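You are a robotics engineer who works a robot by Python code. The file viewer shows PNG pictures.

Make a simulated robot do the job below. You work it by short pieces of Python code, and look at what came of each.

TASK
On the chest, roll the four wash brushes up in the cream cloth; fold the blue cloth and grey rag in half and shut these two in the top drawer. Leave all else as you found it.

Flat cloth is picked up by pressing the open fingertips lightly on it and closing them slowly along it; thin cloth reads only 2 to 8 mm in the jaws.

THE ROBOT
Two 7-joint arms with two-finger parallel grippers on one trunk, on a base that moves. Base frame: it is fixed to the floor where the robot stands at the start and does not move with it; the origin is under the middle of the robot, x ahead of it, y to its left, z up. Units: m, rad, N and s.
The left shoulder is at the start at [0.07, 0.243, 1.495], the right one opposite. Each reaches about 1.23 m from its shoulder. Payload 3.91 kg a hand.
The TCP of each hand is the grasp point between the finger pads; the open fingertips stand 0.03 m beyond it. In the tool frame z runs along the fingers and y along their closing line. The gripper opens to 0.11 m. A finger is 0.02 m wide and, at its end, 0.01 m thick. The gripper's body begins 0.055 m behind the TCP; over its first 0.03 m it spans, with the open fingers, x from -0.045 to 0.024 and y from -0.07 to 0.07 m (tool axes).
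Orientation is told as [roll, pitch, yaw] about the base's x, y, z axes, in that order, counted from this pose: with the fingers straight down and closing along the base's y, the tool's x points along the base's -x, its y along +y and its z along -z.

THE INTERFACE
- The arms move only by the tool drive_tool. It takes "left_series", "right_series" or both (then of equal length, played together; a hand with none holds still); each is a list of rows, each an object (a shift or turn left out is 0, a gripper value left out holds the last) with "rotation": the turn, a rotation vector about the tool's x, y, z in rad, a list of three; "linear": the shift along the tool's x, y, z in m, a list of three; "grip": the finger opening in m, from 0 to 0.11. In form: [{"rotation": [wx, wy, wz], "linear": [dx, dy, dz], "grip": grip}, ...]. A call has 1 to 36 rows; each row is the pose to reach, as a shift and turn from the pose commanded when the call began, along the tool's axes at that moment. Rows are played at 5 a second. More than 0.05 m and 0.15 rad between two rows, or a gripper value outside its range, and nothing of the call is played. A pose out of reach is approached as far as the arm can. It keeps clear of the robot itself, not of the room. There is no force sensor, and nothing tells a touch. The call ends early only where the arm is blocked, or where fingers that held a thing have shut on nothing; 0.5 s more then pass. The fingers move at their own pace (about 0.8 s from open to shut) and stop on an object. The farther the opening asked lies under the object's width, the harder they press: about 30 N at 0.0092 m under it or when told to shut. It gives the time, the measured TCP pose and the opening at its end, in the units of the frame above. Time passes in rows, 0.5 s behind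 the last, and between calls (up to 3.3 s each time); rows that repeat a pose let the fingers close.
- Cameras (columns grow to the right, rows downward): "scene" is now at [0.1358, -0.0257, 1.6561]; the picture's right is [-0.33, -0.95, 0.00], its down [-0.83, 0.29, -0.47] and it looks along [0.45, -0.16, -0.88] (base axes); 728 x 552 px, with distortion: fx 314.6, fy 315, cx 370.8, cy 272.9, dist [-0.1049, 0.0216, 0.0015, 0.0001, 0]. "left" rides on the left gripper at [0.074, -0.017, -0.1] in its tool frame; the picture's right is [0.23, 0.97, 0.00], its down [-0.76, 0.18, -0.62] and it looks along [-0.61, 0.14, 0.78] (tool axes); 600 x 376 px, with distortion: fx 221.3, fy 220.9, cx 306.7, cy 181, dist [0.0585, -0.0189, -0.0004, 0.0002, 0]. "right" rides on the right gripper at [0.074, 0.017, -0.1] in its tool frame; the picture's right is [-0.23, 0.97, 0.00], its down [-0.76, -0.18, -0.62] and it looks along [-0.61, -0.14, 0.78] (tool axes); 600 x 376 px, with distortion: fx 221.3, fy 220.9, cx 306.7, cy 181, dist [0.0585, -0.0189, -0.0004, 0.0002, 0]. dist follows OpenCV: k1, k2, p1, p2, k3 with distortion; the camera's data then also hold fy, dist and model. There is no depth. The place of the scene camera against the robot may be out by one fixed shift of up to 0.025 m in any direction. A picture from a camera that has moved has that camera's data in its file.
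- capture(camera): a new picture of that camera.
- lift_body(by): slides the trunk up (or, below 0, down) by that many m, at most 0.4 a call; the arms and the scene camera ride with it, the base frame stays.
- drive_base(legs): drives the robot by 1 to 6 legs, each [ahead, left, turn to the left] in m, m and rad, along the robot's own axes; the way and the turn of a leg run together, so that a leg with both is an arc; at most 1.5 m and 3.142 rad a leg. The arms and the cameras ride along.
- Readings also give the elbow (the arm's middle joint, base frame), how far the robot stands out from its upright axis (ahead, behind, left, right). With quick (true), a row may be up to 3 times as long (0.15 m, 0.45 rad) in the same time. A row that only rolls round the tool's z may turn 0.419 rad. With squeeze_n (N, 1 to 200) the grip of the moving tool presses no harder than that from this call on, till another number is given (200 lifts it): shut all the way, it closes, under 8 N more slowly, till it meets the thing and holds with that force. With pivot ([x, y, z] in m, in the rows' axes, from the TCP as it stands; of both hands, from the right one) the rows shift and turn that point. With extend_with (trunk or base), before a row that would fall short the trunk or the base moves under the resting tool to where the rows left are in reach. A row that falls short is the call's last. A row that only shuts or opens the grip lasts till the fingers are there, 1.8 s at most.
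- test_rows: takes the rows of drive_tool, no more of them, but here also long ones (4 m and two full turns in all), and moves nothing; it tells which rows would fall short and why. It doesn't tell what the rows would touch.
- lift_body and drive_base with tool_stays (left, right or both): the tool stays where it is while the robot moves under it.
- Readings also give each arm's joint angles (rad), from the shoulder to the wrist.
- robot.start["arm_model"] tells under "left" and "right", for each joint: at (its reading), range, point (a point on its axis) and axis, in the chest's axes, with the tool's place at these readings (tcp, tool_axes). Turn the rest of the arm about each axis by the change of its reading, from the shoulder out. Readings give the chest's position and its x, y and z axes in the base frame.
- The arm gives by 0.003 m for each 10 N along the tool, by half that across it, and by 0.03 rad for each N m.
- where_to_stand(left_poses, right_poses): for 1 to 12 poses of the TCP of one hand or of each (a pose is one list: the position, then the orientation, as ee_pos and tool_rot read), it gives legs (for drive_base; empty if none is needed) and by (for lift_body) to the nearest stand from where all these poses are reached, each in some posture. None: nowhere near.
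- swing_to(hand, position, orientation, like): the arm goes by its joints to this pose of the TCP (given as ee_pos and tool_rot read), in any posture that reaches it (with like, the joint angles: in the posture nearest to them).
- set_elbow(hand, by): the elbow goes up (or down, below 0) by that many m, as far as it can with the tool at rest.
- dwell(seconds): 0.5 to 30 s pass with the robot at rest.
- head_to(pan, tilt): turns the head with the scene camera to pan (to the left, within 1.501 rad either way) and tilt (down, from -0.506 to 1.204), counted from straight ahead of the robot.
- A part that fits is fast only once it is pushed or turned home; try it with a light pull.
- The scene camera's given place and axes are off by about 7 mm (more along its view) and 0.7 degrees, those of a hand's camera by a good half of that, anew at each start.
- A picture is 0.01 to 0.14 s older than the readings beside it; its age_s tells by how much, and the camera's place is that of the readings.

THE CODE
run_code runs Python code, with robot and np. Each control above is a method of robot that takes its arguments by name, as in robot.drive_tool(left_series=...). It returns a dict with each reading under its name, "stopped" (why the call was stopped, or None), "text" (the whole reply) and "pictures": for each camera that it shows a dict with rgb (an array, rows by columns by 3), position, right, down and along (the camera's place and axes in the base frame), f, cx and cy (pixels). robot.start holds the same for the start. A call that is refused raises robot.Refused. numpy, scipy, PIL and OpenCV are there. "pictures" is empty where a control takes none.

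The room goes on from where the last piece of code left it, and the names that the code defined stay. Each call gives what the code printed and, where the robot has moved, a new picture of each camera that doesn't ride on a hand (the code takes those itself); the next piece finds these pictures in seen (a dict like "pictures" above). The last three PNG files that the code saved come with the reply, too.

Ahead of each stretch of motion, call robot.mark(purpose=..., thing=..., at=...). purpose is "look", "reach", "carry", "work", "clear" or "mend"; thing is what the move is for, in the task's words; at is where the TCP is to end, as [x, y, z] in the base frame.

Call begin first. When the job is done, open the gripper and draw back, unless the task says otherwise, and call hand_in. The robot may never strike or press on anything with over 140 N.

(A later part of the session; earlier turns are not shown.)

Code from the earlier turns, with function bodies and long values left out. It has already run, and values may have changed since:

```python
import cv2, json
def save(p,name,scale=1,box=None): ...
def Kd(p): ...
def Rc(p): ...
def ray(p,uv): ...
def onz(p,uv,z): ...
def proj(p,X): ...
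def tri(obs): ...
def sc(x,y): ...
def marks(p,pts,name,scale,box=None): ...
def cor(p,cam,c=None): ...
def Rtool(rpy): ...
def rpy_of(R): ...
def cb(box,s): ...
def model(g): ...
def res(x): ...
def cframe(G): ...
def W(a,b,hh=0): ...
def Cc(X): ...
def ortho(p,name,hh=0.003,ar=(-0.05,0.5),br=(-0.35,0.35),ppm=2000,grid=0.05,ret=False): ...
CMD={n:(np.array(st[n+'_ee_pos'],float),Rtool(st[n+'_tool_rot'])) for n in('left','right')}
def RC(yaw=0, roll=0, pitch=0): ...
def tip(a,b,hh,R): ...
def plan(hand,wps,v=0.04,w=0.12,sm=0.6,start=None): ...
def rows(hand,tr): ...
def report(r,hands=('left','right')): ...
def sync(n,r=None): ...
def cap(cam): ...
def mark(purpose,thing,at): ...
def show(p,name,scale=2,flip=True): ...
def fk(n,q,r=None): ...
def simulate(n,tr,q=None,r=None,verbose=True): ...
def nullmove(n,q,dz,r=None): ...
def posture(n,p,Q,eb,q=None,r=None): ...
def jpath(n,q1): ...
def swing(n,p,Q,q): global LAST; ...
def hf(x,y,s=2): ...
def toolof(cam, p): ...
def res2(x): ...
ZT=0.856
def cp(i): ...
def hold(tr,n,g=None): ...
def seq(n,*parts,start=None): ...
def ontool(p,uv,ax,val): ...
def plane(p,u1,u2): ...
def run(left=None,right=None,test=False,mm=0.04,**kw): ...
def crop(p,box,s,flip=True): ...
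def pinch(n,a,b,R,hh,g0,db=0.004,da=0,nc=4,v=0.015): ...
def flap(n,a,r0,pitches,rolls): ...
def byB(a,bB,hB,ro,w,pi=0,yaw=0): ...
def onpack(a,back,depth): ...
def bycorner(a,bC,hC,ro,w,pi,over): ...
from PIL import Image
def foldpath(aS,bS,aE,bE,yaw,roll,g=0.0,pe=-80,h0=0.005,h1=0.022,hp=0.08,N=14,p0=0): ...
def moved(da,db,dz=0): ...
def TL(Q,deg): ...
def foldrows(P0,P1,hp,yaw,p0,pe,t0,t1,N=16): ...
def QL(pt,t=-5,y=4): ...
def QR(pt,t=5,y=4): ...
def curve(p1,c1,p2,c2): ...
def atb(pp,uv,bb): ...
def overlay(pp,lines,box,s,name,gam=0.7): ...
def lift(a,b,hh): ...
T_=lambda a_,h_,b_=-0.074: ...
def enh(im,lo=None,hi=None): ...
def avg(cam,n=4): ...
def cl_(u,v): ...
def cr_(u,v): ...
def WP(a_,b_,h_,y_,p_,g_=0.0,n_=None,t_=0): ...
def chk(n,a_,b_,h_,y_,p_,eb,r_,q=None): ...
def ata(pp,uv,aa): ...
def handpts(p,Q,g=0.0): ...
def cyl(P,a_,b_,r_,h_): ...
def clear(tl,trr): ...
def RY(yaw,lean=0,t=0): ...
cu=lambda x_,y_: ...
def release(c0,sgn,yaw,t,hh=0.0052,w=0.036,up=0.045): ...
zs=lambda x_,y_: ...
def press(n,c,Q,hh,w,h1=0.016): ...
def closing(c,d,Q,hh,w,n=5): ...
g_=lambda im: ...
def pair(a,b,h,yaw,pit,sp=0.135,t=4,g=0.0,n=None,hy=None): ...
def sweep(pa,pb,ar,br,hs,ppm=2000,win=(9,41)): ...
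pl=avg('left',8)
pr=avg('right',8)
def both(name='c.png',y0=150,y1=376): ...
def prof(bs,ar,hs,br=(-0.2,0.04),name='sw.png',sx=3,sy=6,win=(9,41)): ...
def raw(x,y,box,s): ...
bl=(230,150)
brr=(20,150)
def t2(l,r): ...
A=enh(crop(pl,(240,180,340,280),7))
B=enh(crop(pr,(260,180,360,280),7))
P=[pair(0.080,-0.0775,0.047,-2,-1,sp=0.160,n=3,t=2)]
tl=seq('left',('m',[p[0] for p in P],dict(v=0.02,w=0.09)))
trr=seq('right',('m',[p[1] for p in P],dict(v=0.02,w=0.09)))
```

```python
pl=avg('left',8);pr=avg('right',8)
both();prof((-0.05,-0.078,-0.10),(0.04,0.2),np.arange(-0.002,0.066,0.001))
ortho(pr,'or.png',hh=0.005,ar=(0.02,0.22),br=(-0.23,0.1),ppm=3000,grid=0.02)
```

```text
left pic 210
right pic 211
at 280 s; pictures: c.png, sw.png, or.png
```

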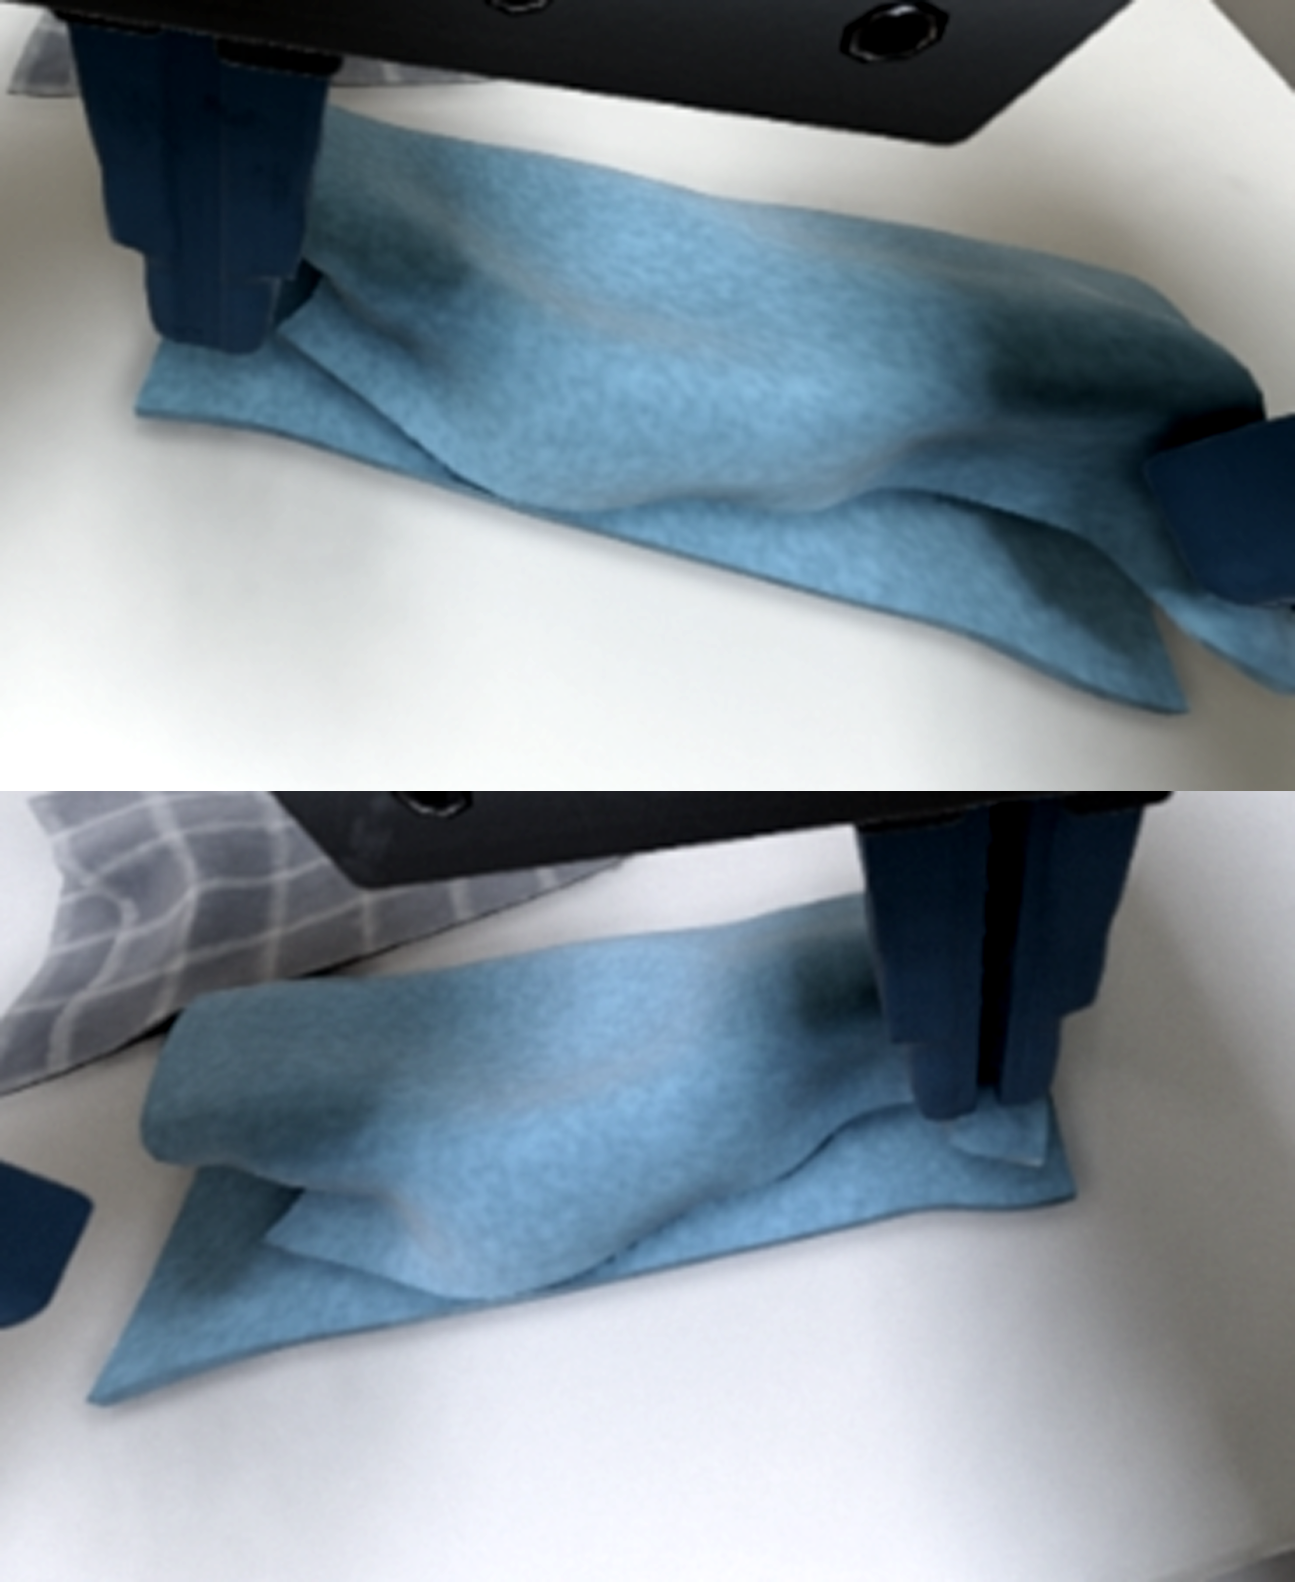

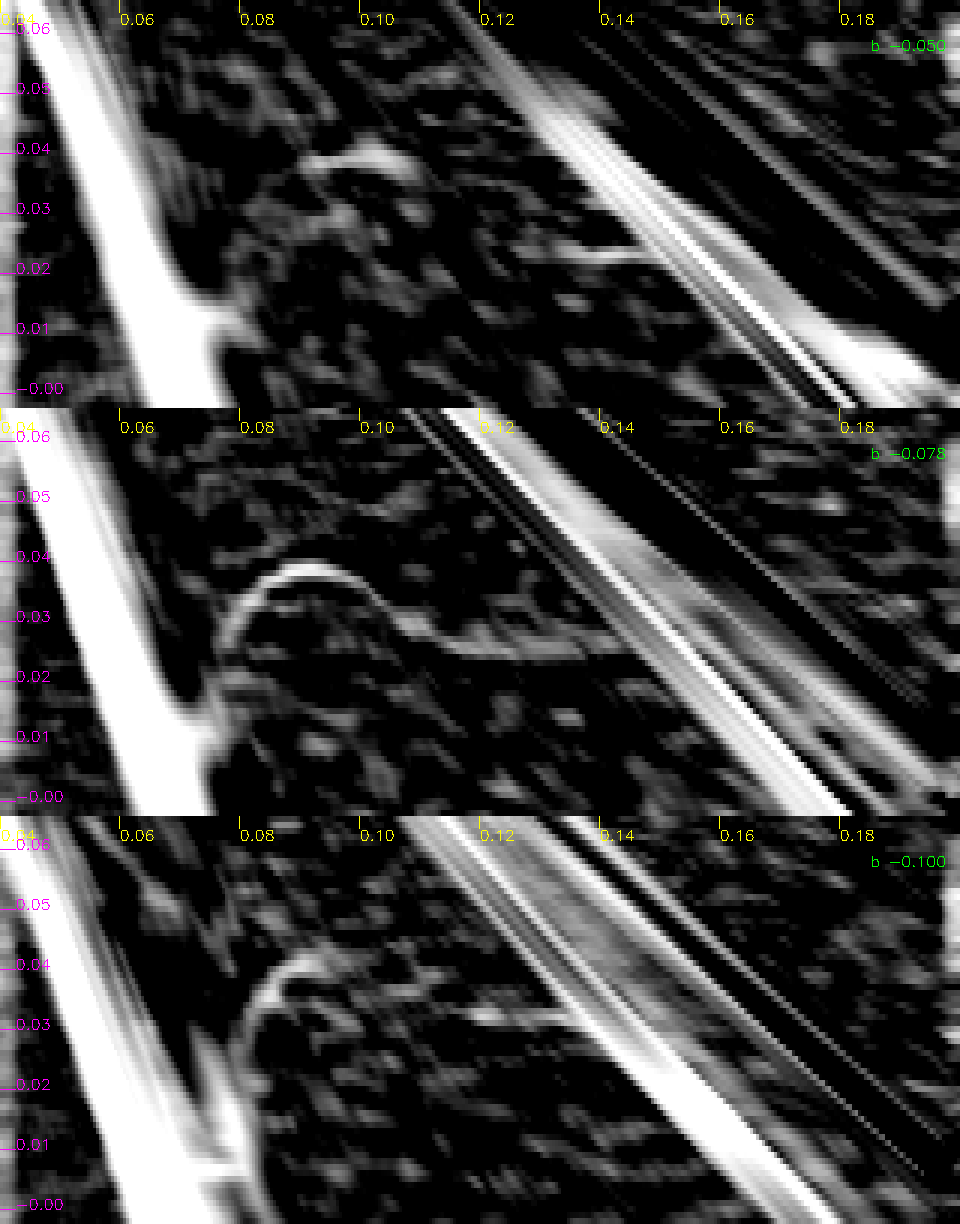

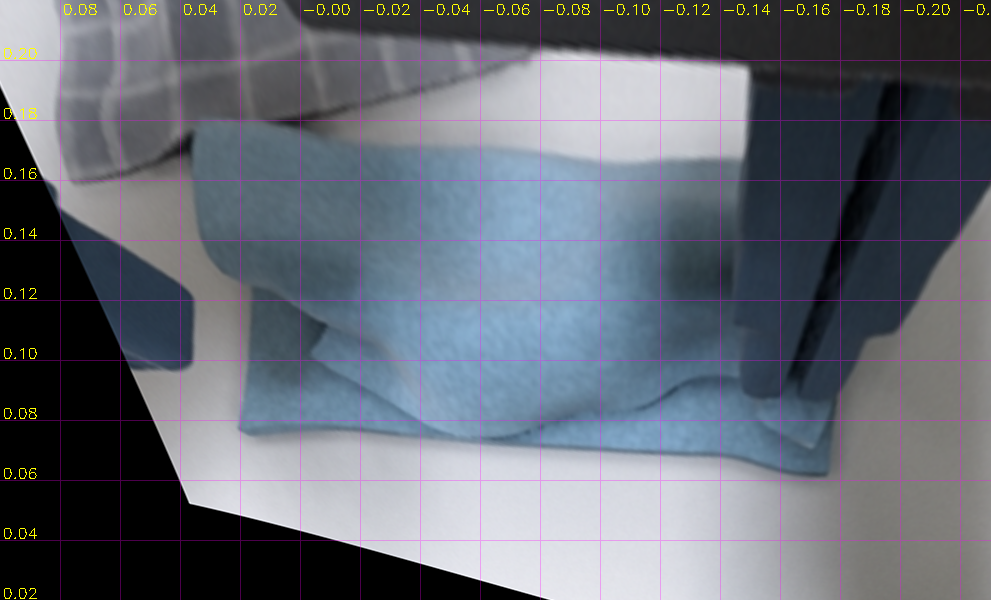

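```python
for q in[(205,995),(180,1015),(150,1080),(143,1130),(165,1160),(190,1170),(88,1400)]:
    print(q,atb(pr,raw(q[0],q[1]-791,brr,3.5),0.017).round(4))
trr=seq('right',('m',[WP(0.100,-0.160,0.042,-3,-2,0,2,2),WP(0.112,-0.161,0.030,-3,-2,0,2,2),WP(0.104,-0.160,0.021,-3,-2,0,1,1),WP(0.089,-0.159,0.016,-3,-2,0,2,1)],dict(v=0.02,w=0.09)))
mark('work','blue cloth',trr[-1][0]);run(None,trr)
pl=avg('left',8);pr=avg('right',8)
both();prof((-0.05,-0.078,-0.11),(0.04,0.2),np.arange(-0.002,0.056,0.001))
ortho(pl,'ol.png',hh=0.005,ar=(0.02,0.22),br=(-0.23,0.1),ppm=3000,grid=0.02)
```

```text
(205, 995) [0.1651 0.017  0.0191]
(180, 1015) [0.1562 0.017  0.0229]
(150, 1080) [0.1379 0.017  0.0231]
(143, 1130) [0.1269 0.017  0.0199]
(165, 1160) [0.1232 0.017  0.0124]
(190, 1170) [0.1238 0.017  0.0056]
(88, 1400) [0.0754 0.017  0.0086]
right t 282.1 tip [ 0.0898 -0.159   0.0163] err mm [ 0.8 -0.1  0.3] rot [0.    0.002 0.002] w 0.0029 q [0.091, 0.079, 0.134, 1.822, 0.084, -1.878, 0.119] elb [-0.41 -0.19  0.11]
left pic 212
right pic 213
at 282 s; pictures: scene, c.png, sw.png, ol.png
```

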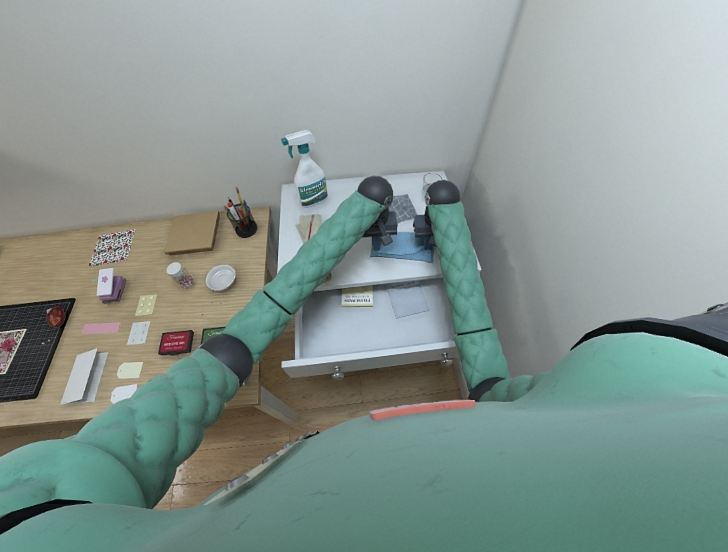

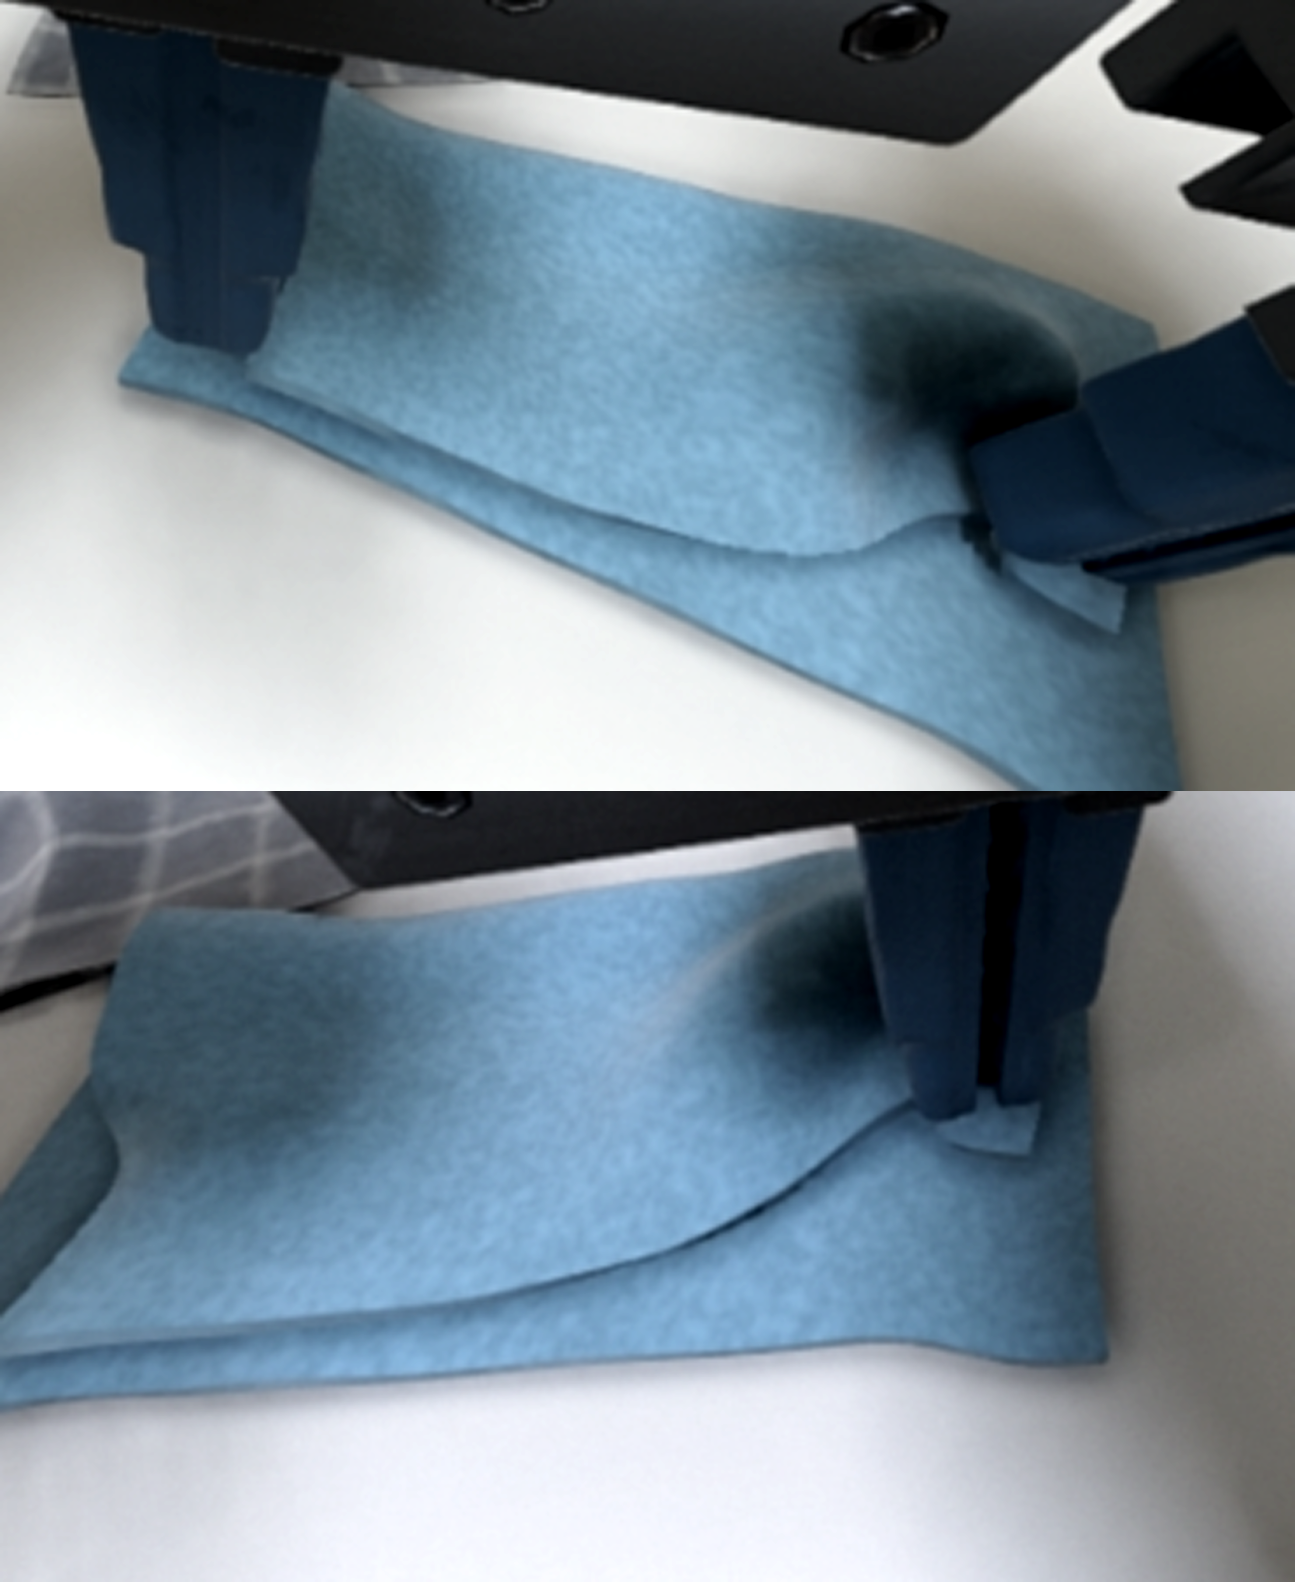

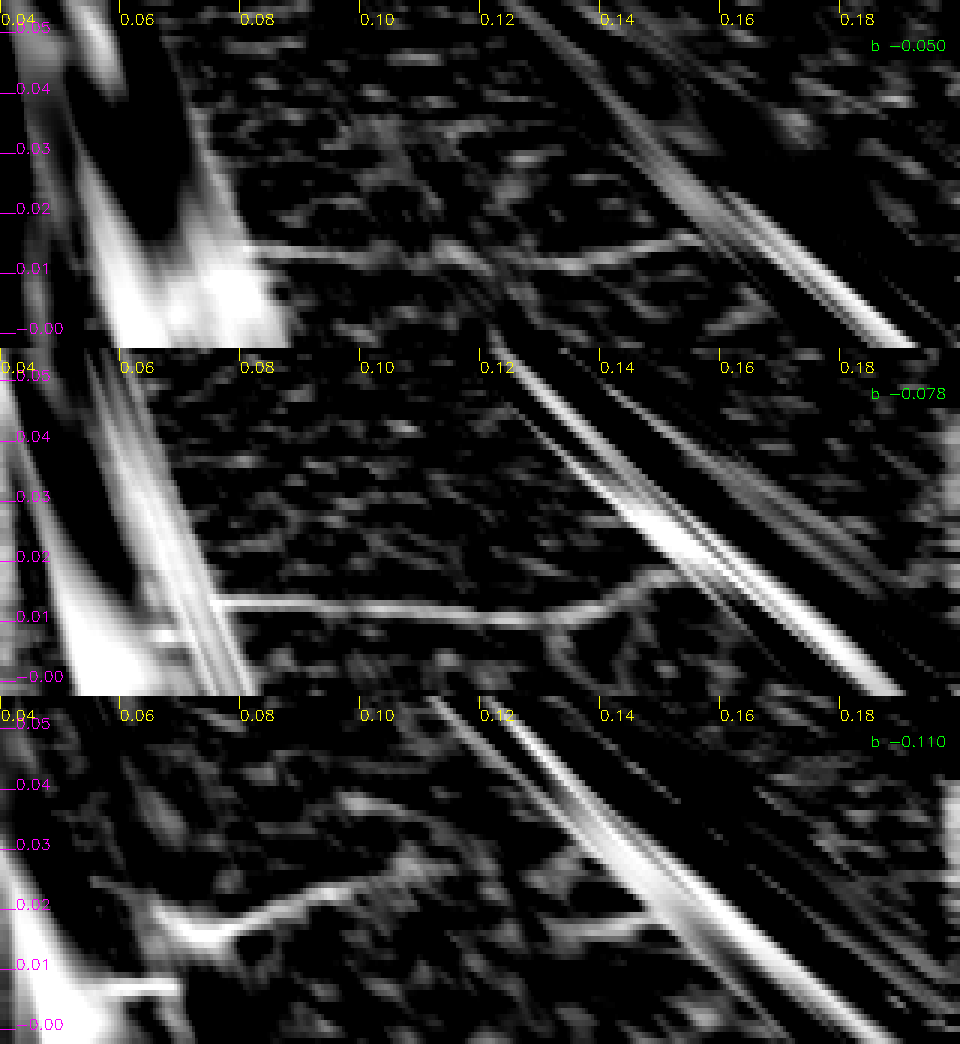

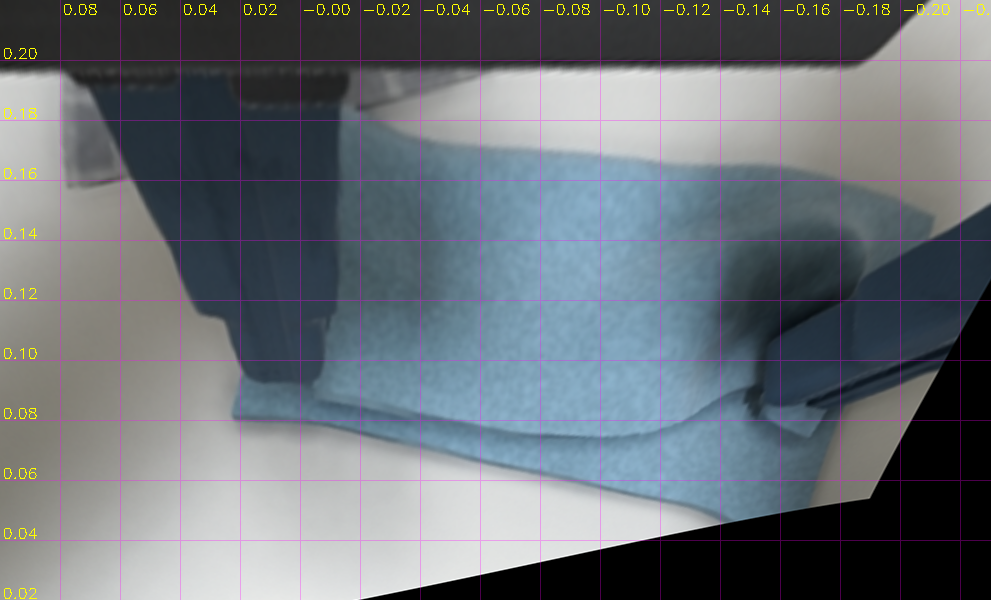

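```python
cr=Cc(onz(pr,raw(1106,1358-791,brr,3.5),ZT+0.005));print(cr.round(4))
X,e=tri([(pl,raw(1118,632,bl,3.5)),(pr,raw(1032,1152-791,brr,3.5))]);print(Cc(X).round(4),e)
trr=seq('right',('m',[WP(0.080,-0.157,0.022,-6,-2,0,2,1),WP(0.060,-0.153,0.019,-10,-2,0,3,1)],dict(v=0.02,w=0.09)))
clear([(*CMD['left'],0.0)],trr)
mark('work','blue cloth',trr[-1][0]);run(None,trr)
pl=avg('left',8);pr=avg('right',8)
both();ortho(pr,'or.png',hh=0.007,ar=(0.0,0.22),br=(-0.23,0.1),ppm=3000,grid=0.02)
ortho(pl,'ol.png',hh=0.007,ar=(0.0,0.22),br=(-0.23,0.1),ppm=3000,grid=0.02)
```

```text
[ 0.0388 -0.1654  0.005 ]
[ 0.0726 -0.1647  0.0102] [array([ 0. , -0.2]), array([0. , 0.2])]
{'glass': np.float64(0.169), 'bottle': np.float64(0.231), 'hands': np.float64(0.041)}
right t 283.5 tip [ 0.0606 -0.1532  0.0196] err mm [ 0.6 -0.4  0.6] rot [0.002 0.003 0.005] w 0.0029 q [0.047, 0.033, 0.157, 1.885, 0.045, -1.895, 0.208] elb [-0.43 -0.17  0.1 ]
left pic 214
right pic 215
at 284 s; pictures: scene, c.png, or.png, ol.png
```

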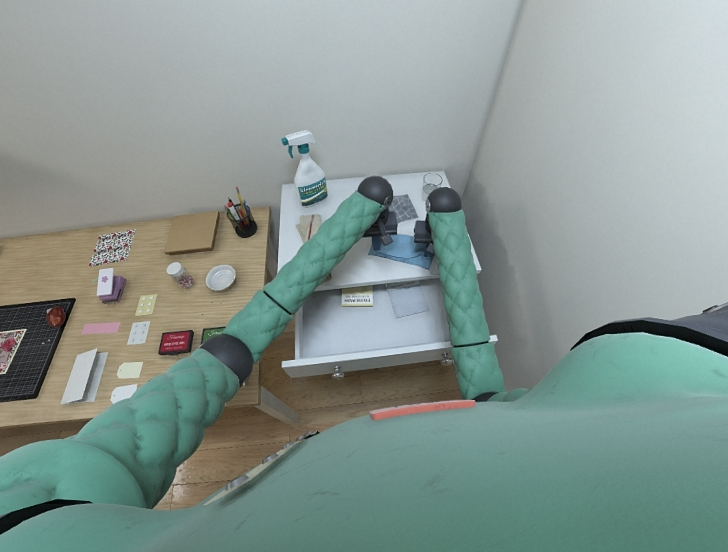

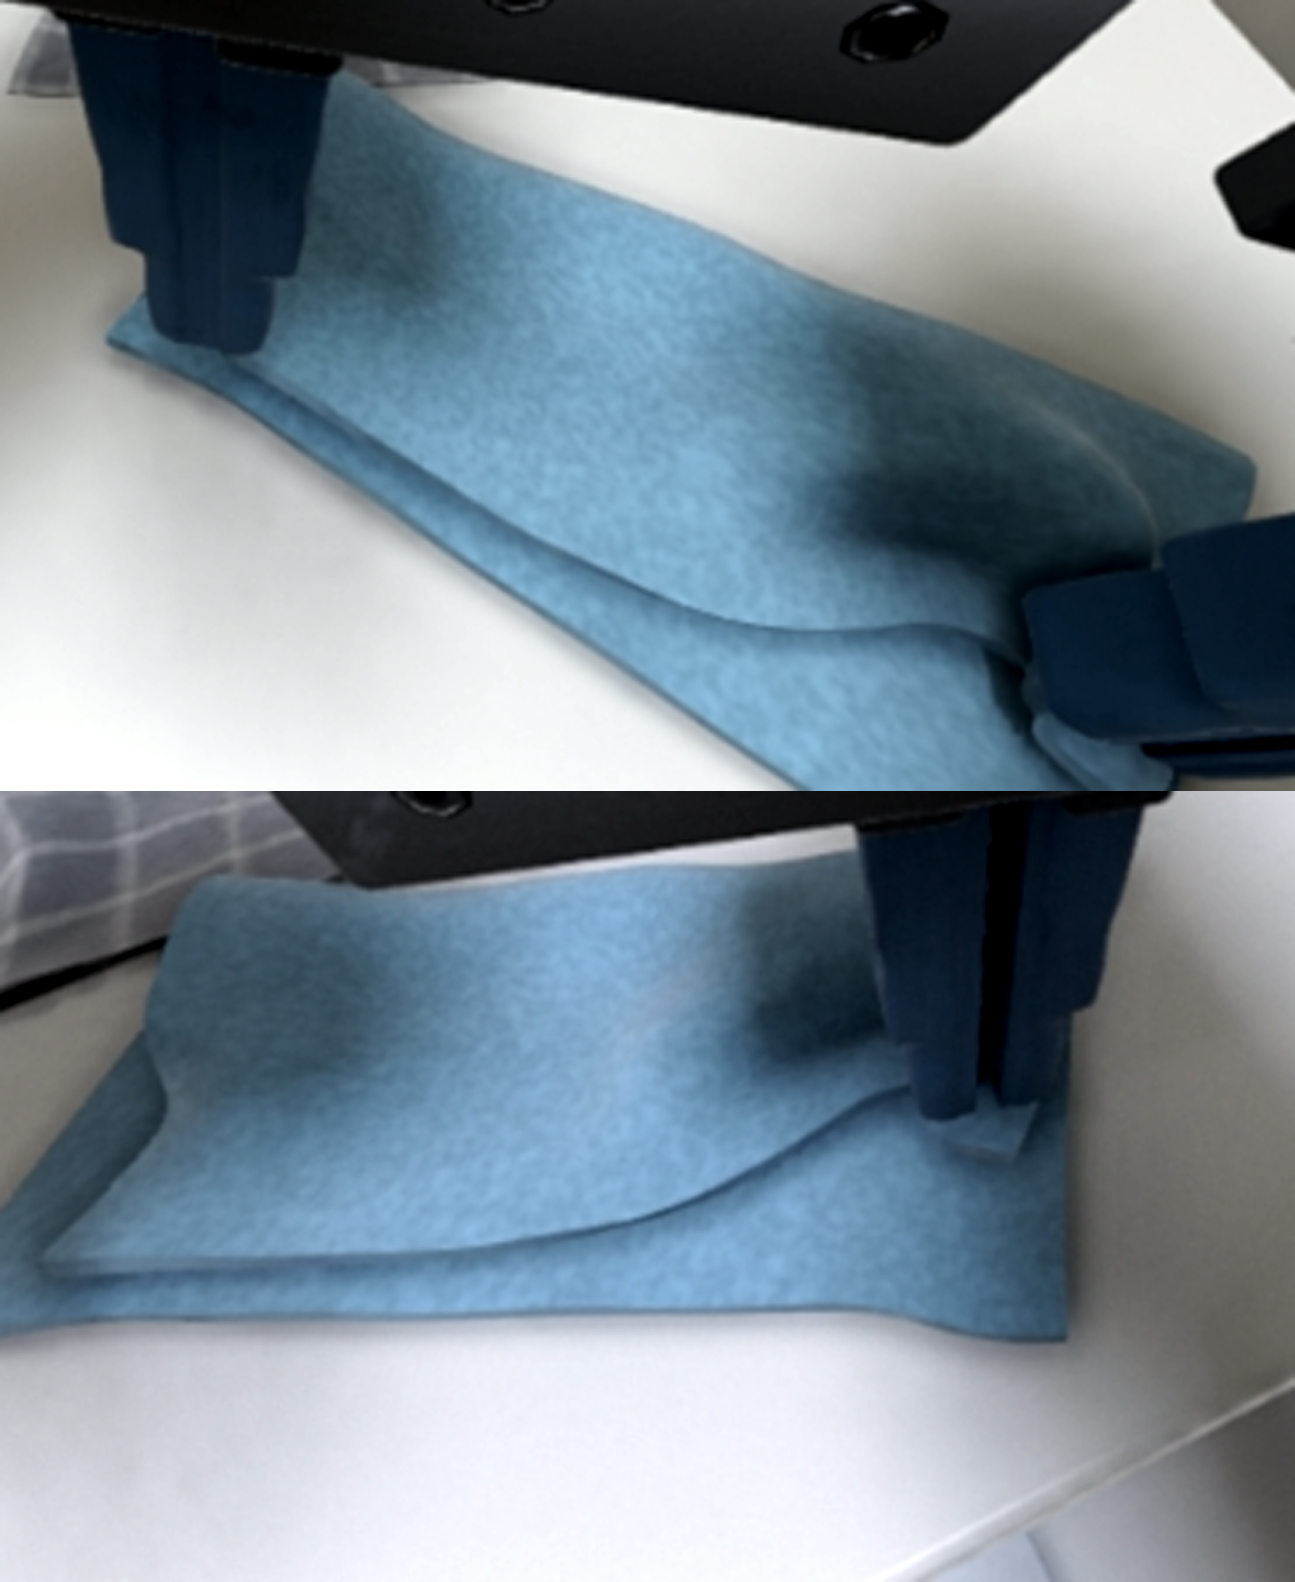

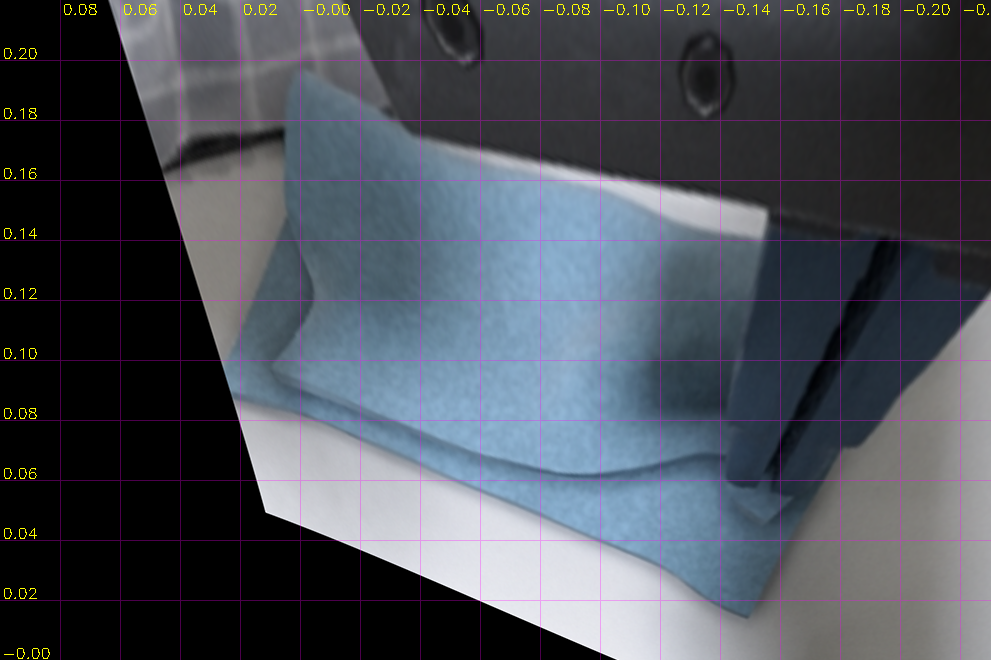

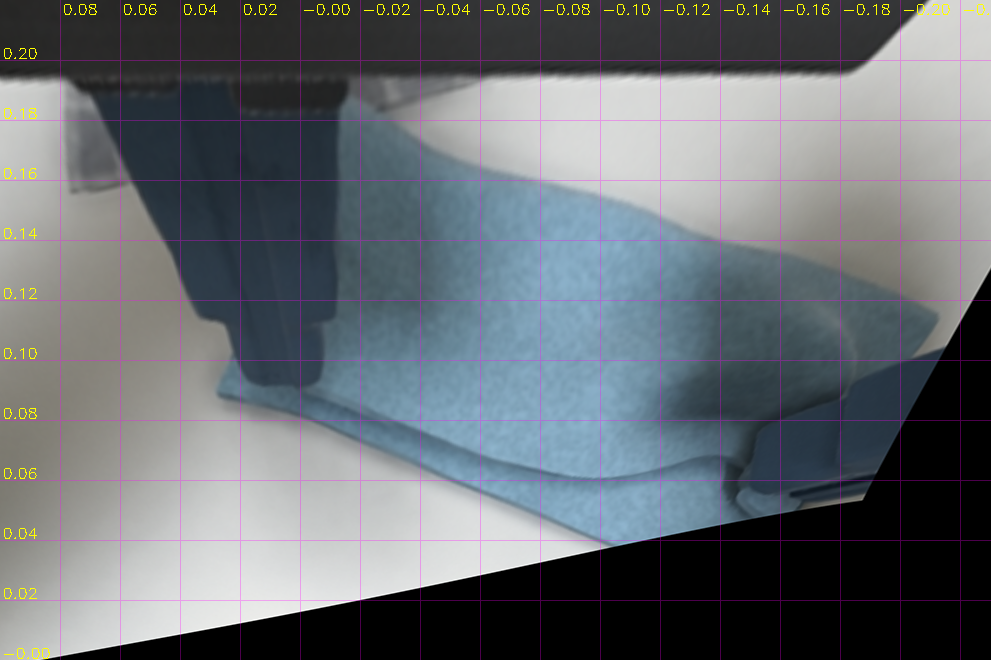

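```python
Q=CMD['right'][1]
trr=[(tip(0.059,-0.153,0.016,Q),Q,0.0),(tip(0.057,-0.157,0.015,Q),Q,0.010),(tip(0.055,-0.161,0.015,Q),Q,0.018),(tip(0.054,-0.164,0.015,Q),Q,0.024),(tip(0.054,-0.164,0.016,Q),Q,0.024)]
trr+=seq('right',('m',[WP(0.054,-0.165,0.04,-10,-3,0.026,2,1),WP(0.075,-0.165,0.075,-5,-9,0.036,3,1)],dict(v=0.025)),start=trr[-1])
tl=seq('left',('h',6),('m',[WP(0.10,0.015,0.075,0,-6,0.036,5,0)],dict(v=0.025)))
clear(tl,trr)
mark('clear','blue cloth',trr[-1][0]);run(tl,trr)
pl=avg('left',8);pr=avg('right',8)
both();ortho(pr,'or.png',hh=0.010,ar=(0.0,0.36),br=(-0.26,0.12),ppm=2600,grid=0.02)
ortho(pl,'ol.png',hh=0.010,ar=(0.0,0.36),br=(-0.26,0.12),ppm=2600,grid=0.02)
```

```text
{'glass': np.float64(0.197), 'bottle': np.float64(0.22), 'hands': np.float64(0.041)}
left t 286.2 tip [0.1001 0.0153 0.0755] err mm [0.1 0.2 0.5] rot [ 0.003 -0.002 -0.   ] w 0.036 q [0.59, 0.044, -0.972, 1.545, 0.433, -1.761, 0.822] elb [-0.27  0.37  0.2 ]
right t 286.2 tip [ 0.0753 -0.1653  0.0761] err mm [ 0.4 -0.3  1.1] rot [0.    0.002 0.001] w 0.036 q [0.054, 0.073, 0.154, 1.984, 0.08, -1.885, 0.145] elb [-0.43 -0.19  0.1 ]
left pic 216
right pic 217
at 286 s; pictures: scene, c.png, or.png, ol.png
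```

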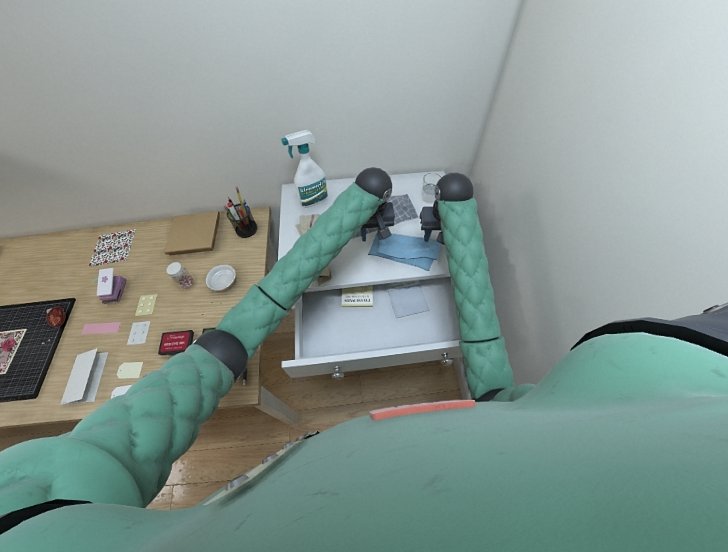

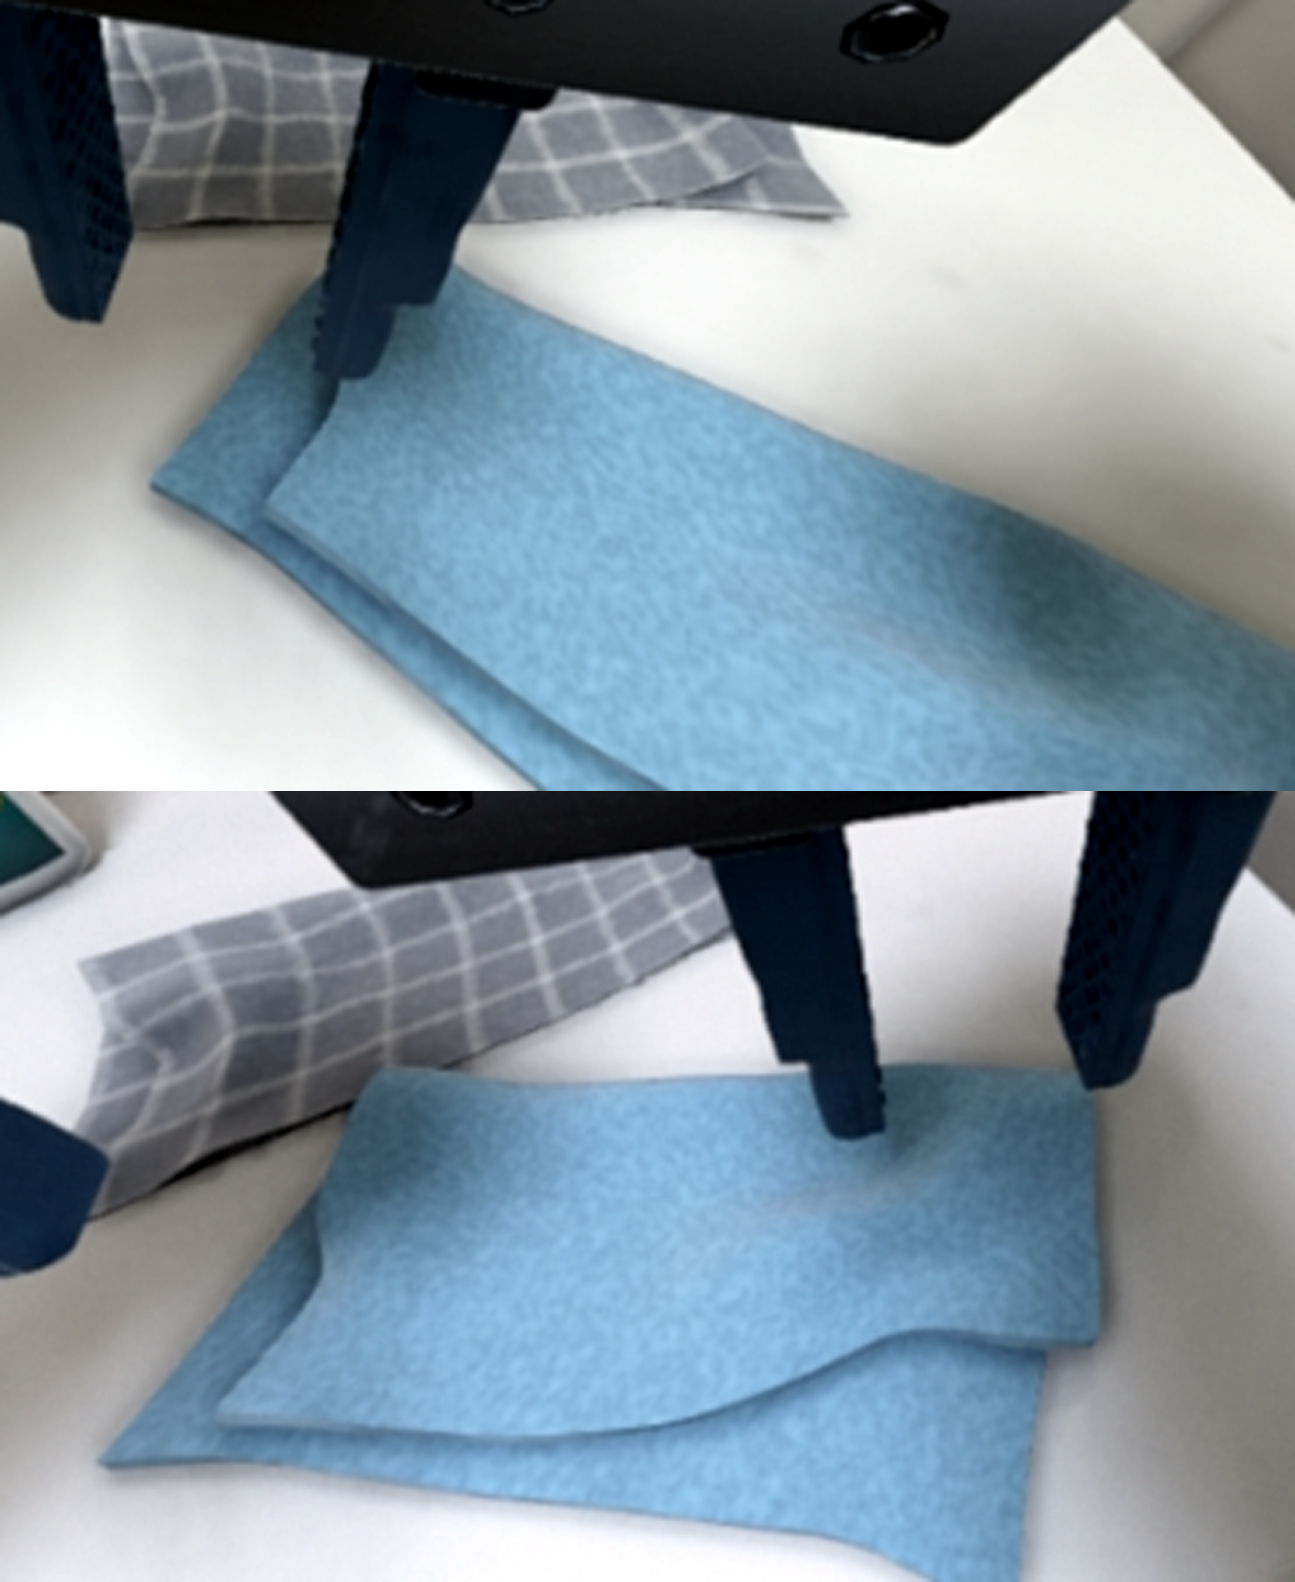

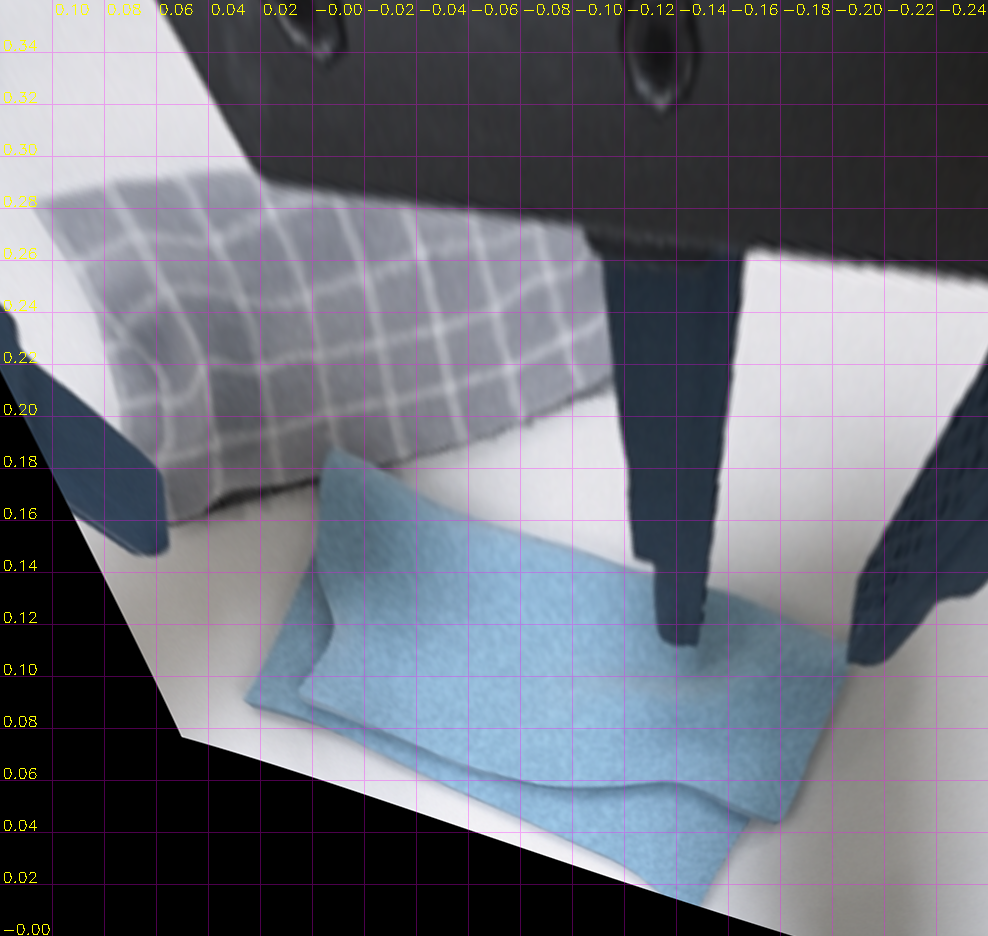

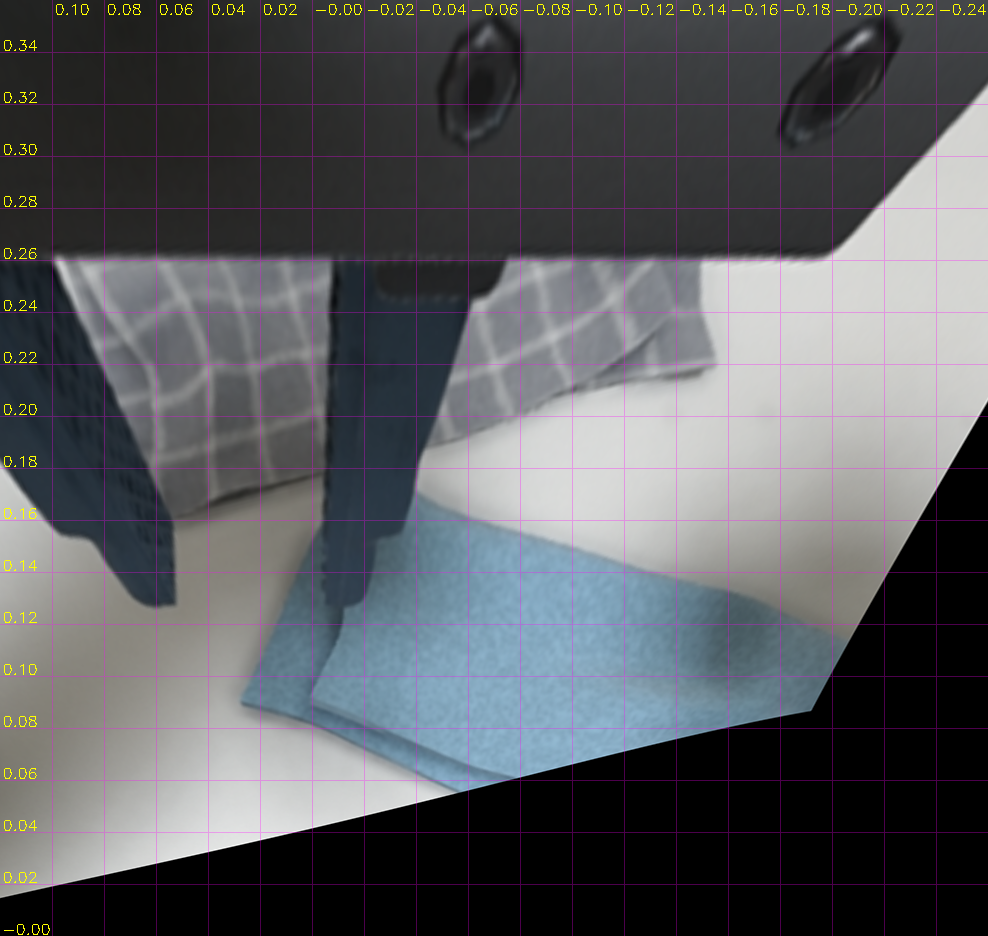

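```python
def hmap(pa,pb,ar,br,hs,name='hm.png',win=(15,15),ppm=2000,th=0.35,s=2):
    S=sweep(pa,pb,ar,br,hs,ppm=ppm,win=win);H=hs[S.argmax(0)];M=S.max(0)
    im=cv2.applyColorMap(((H-hs[0])/(hs[-1]-hs[0])*255).astype(np.uint8),cv2.COLORMAP_TURBO)[...,::-1].copy();im[M<th]=0
    im=cv2.resize(im,None,fx=s,fy=s,interpolation=cv2.INTER_NEAREST)
    for a in np.arange(np.ceil(ar[0]/0.02)*0.02,ar[1],0.02): y=int((ar[1]-a)*ppm*s);cv2.putText(im,'%.2f'%a,(0,y),0,0.5,(255,255,255),1)
    for b in np.arange(np.ceil(br[0]/0.02)*0.02,br[1],0.02): x=int((br[1]-b)*ppm*s);cv2.putText(im,'%.2f'%b,(x,14),0,0.5,(255,255,255),1)
    Image.fromarray(im).save(name);return H,M
hs=np.arange(0.0,0.04,0.001);ar=(0.03,0.2);br=(-0.22,0.04)
H,M=hmap(pl,pr,ar,br,hs,win=(19,19))
for a in np.arange(0.17,0.055,-0.01):
    print('%.2f'%a,' '.join('%3d'%(H[int((ar[1]-a)*2000),int((br[1]-b)*2000)]*1000) if M[int((ar[1]-a)*2000),int((br[1]-b)*2000)]>0.35 else '  .' for b in np.arange(0.02,-0.21,-0.01)))
print('    ',' '.join('%3d'%round(b*100) for b in np.arange(0.02,-0.21,-0.01)))
Image.fromarray(np.asarray(enh(crop(pr,(180,200,360,376),6)))).save('c.png')
ps=avg('scene',8);Image.fromarray(np.asarray(enh(crop(ps,(360,220,450,280),12,False)))).save('s.png')
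```

```text
0.17   4   4  31  16   .   6  17   8   3   3   0   4   1  37   .   .  32   .   1   .  23   .   3
0.16   9  11  15  39   .   .   .  12  10  11   7   8   6   3  31   .   .   .   .   .   .   .  37
0.15  20  22   7  14   9   .  17  16  15  15  25  17  13  14  15   .  26   .  37   0  33  31   .
0.14   0   6   1   .   .  18  15  13  13  15  37  17  18  18  13   2   .   .   7   5   .   3  27
0.13   9   7   2  20   .  19  14  11  11  11  12  15  17  18  25   5   .   .  17  17  12  11  20
0.12   7   7  14  15  32  19  15  12  10  10  11  12  13  14  33   .   .   7  19  18  16  24  14
0.11   7   7  34  13  17  18  15  12  11  10  10  11  11  12  13  13  36  10  18  18  19   7   9
0.10   7  38  31  14  15  15  14  12  11  10  10  11  12  13  14  14  14  15  18  22  22   .   .
0.09   8   3  16  15  15  14  13  13  12  11  11  12  15  18  20   8  20   .  22  22  21   .   2
0.08   1   0   7   7   8  14  13  13  12  12  12  14  16  18  19   .  37  12   0  18  11   .   .
0.07  39  26  25   0   4   8  14  13  13  12  12  27   .  38  27   .  31  20   .   .   .   .   .
0.06   .   .   .   .   .   4   7   7  18  25   8   .   .   .   .   .   .   .   .   .   .   .   .
       2   1   0  -1  -2  -3  -4  -5  -6  -7  -8  -9 -10 -11 -12 -13 -14 -15 -16 -17 -18 -19 -20
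scene pic 218
at 286 s; pictures: hm.png, c.png, s.png
```

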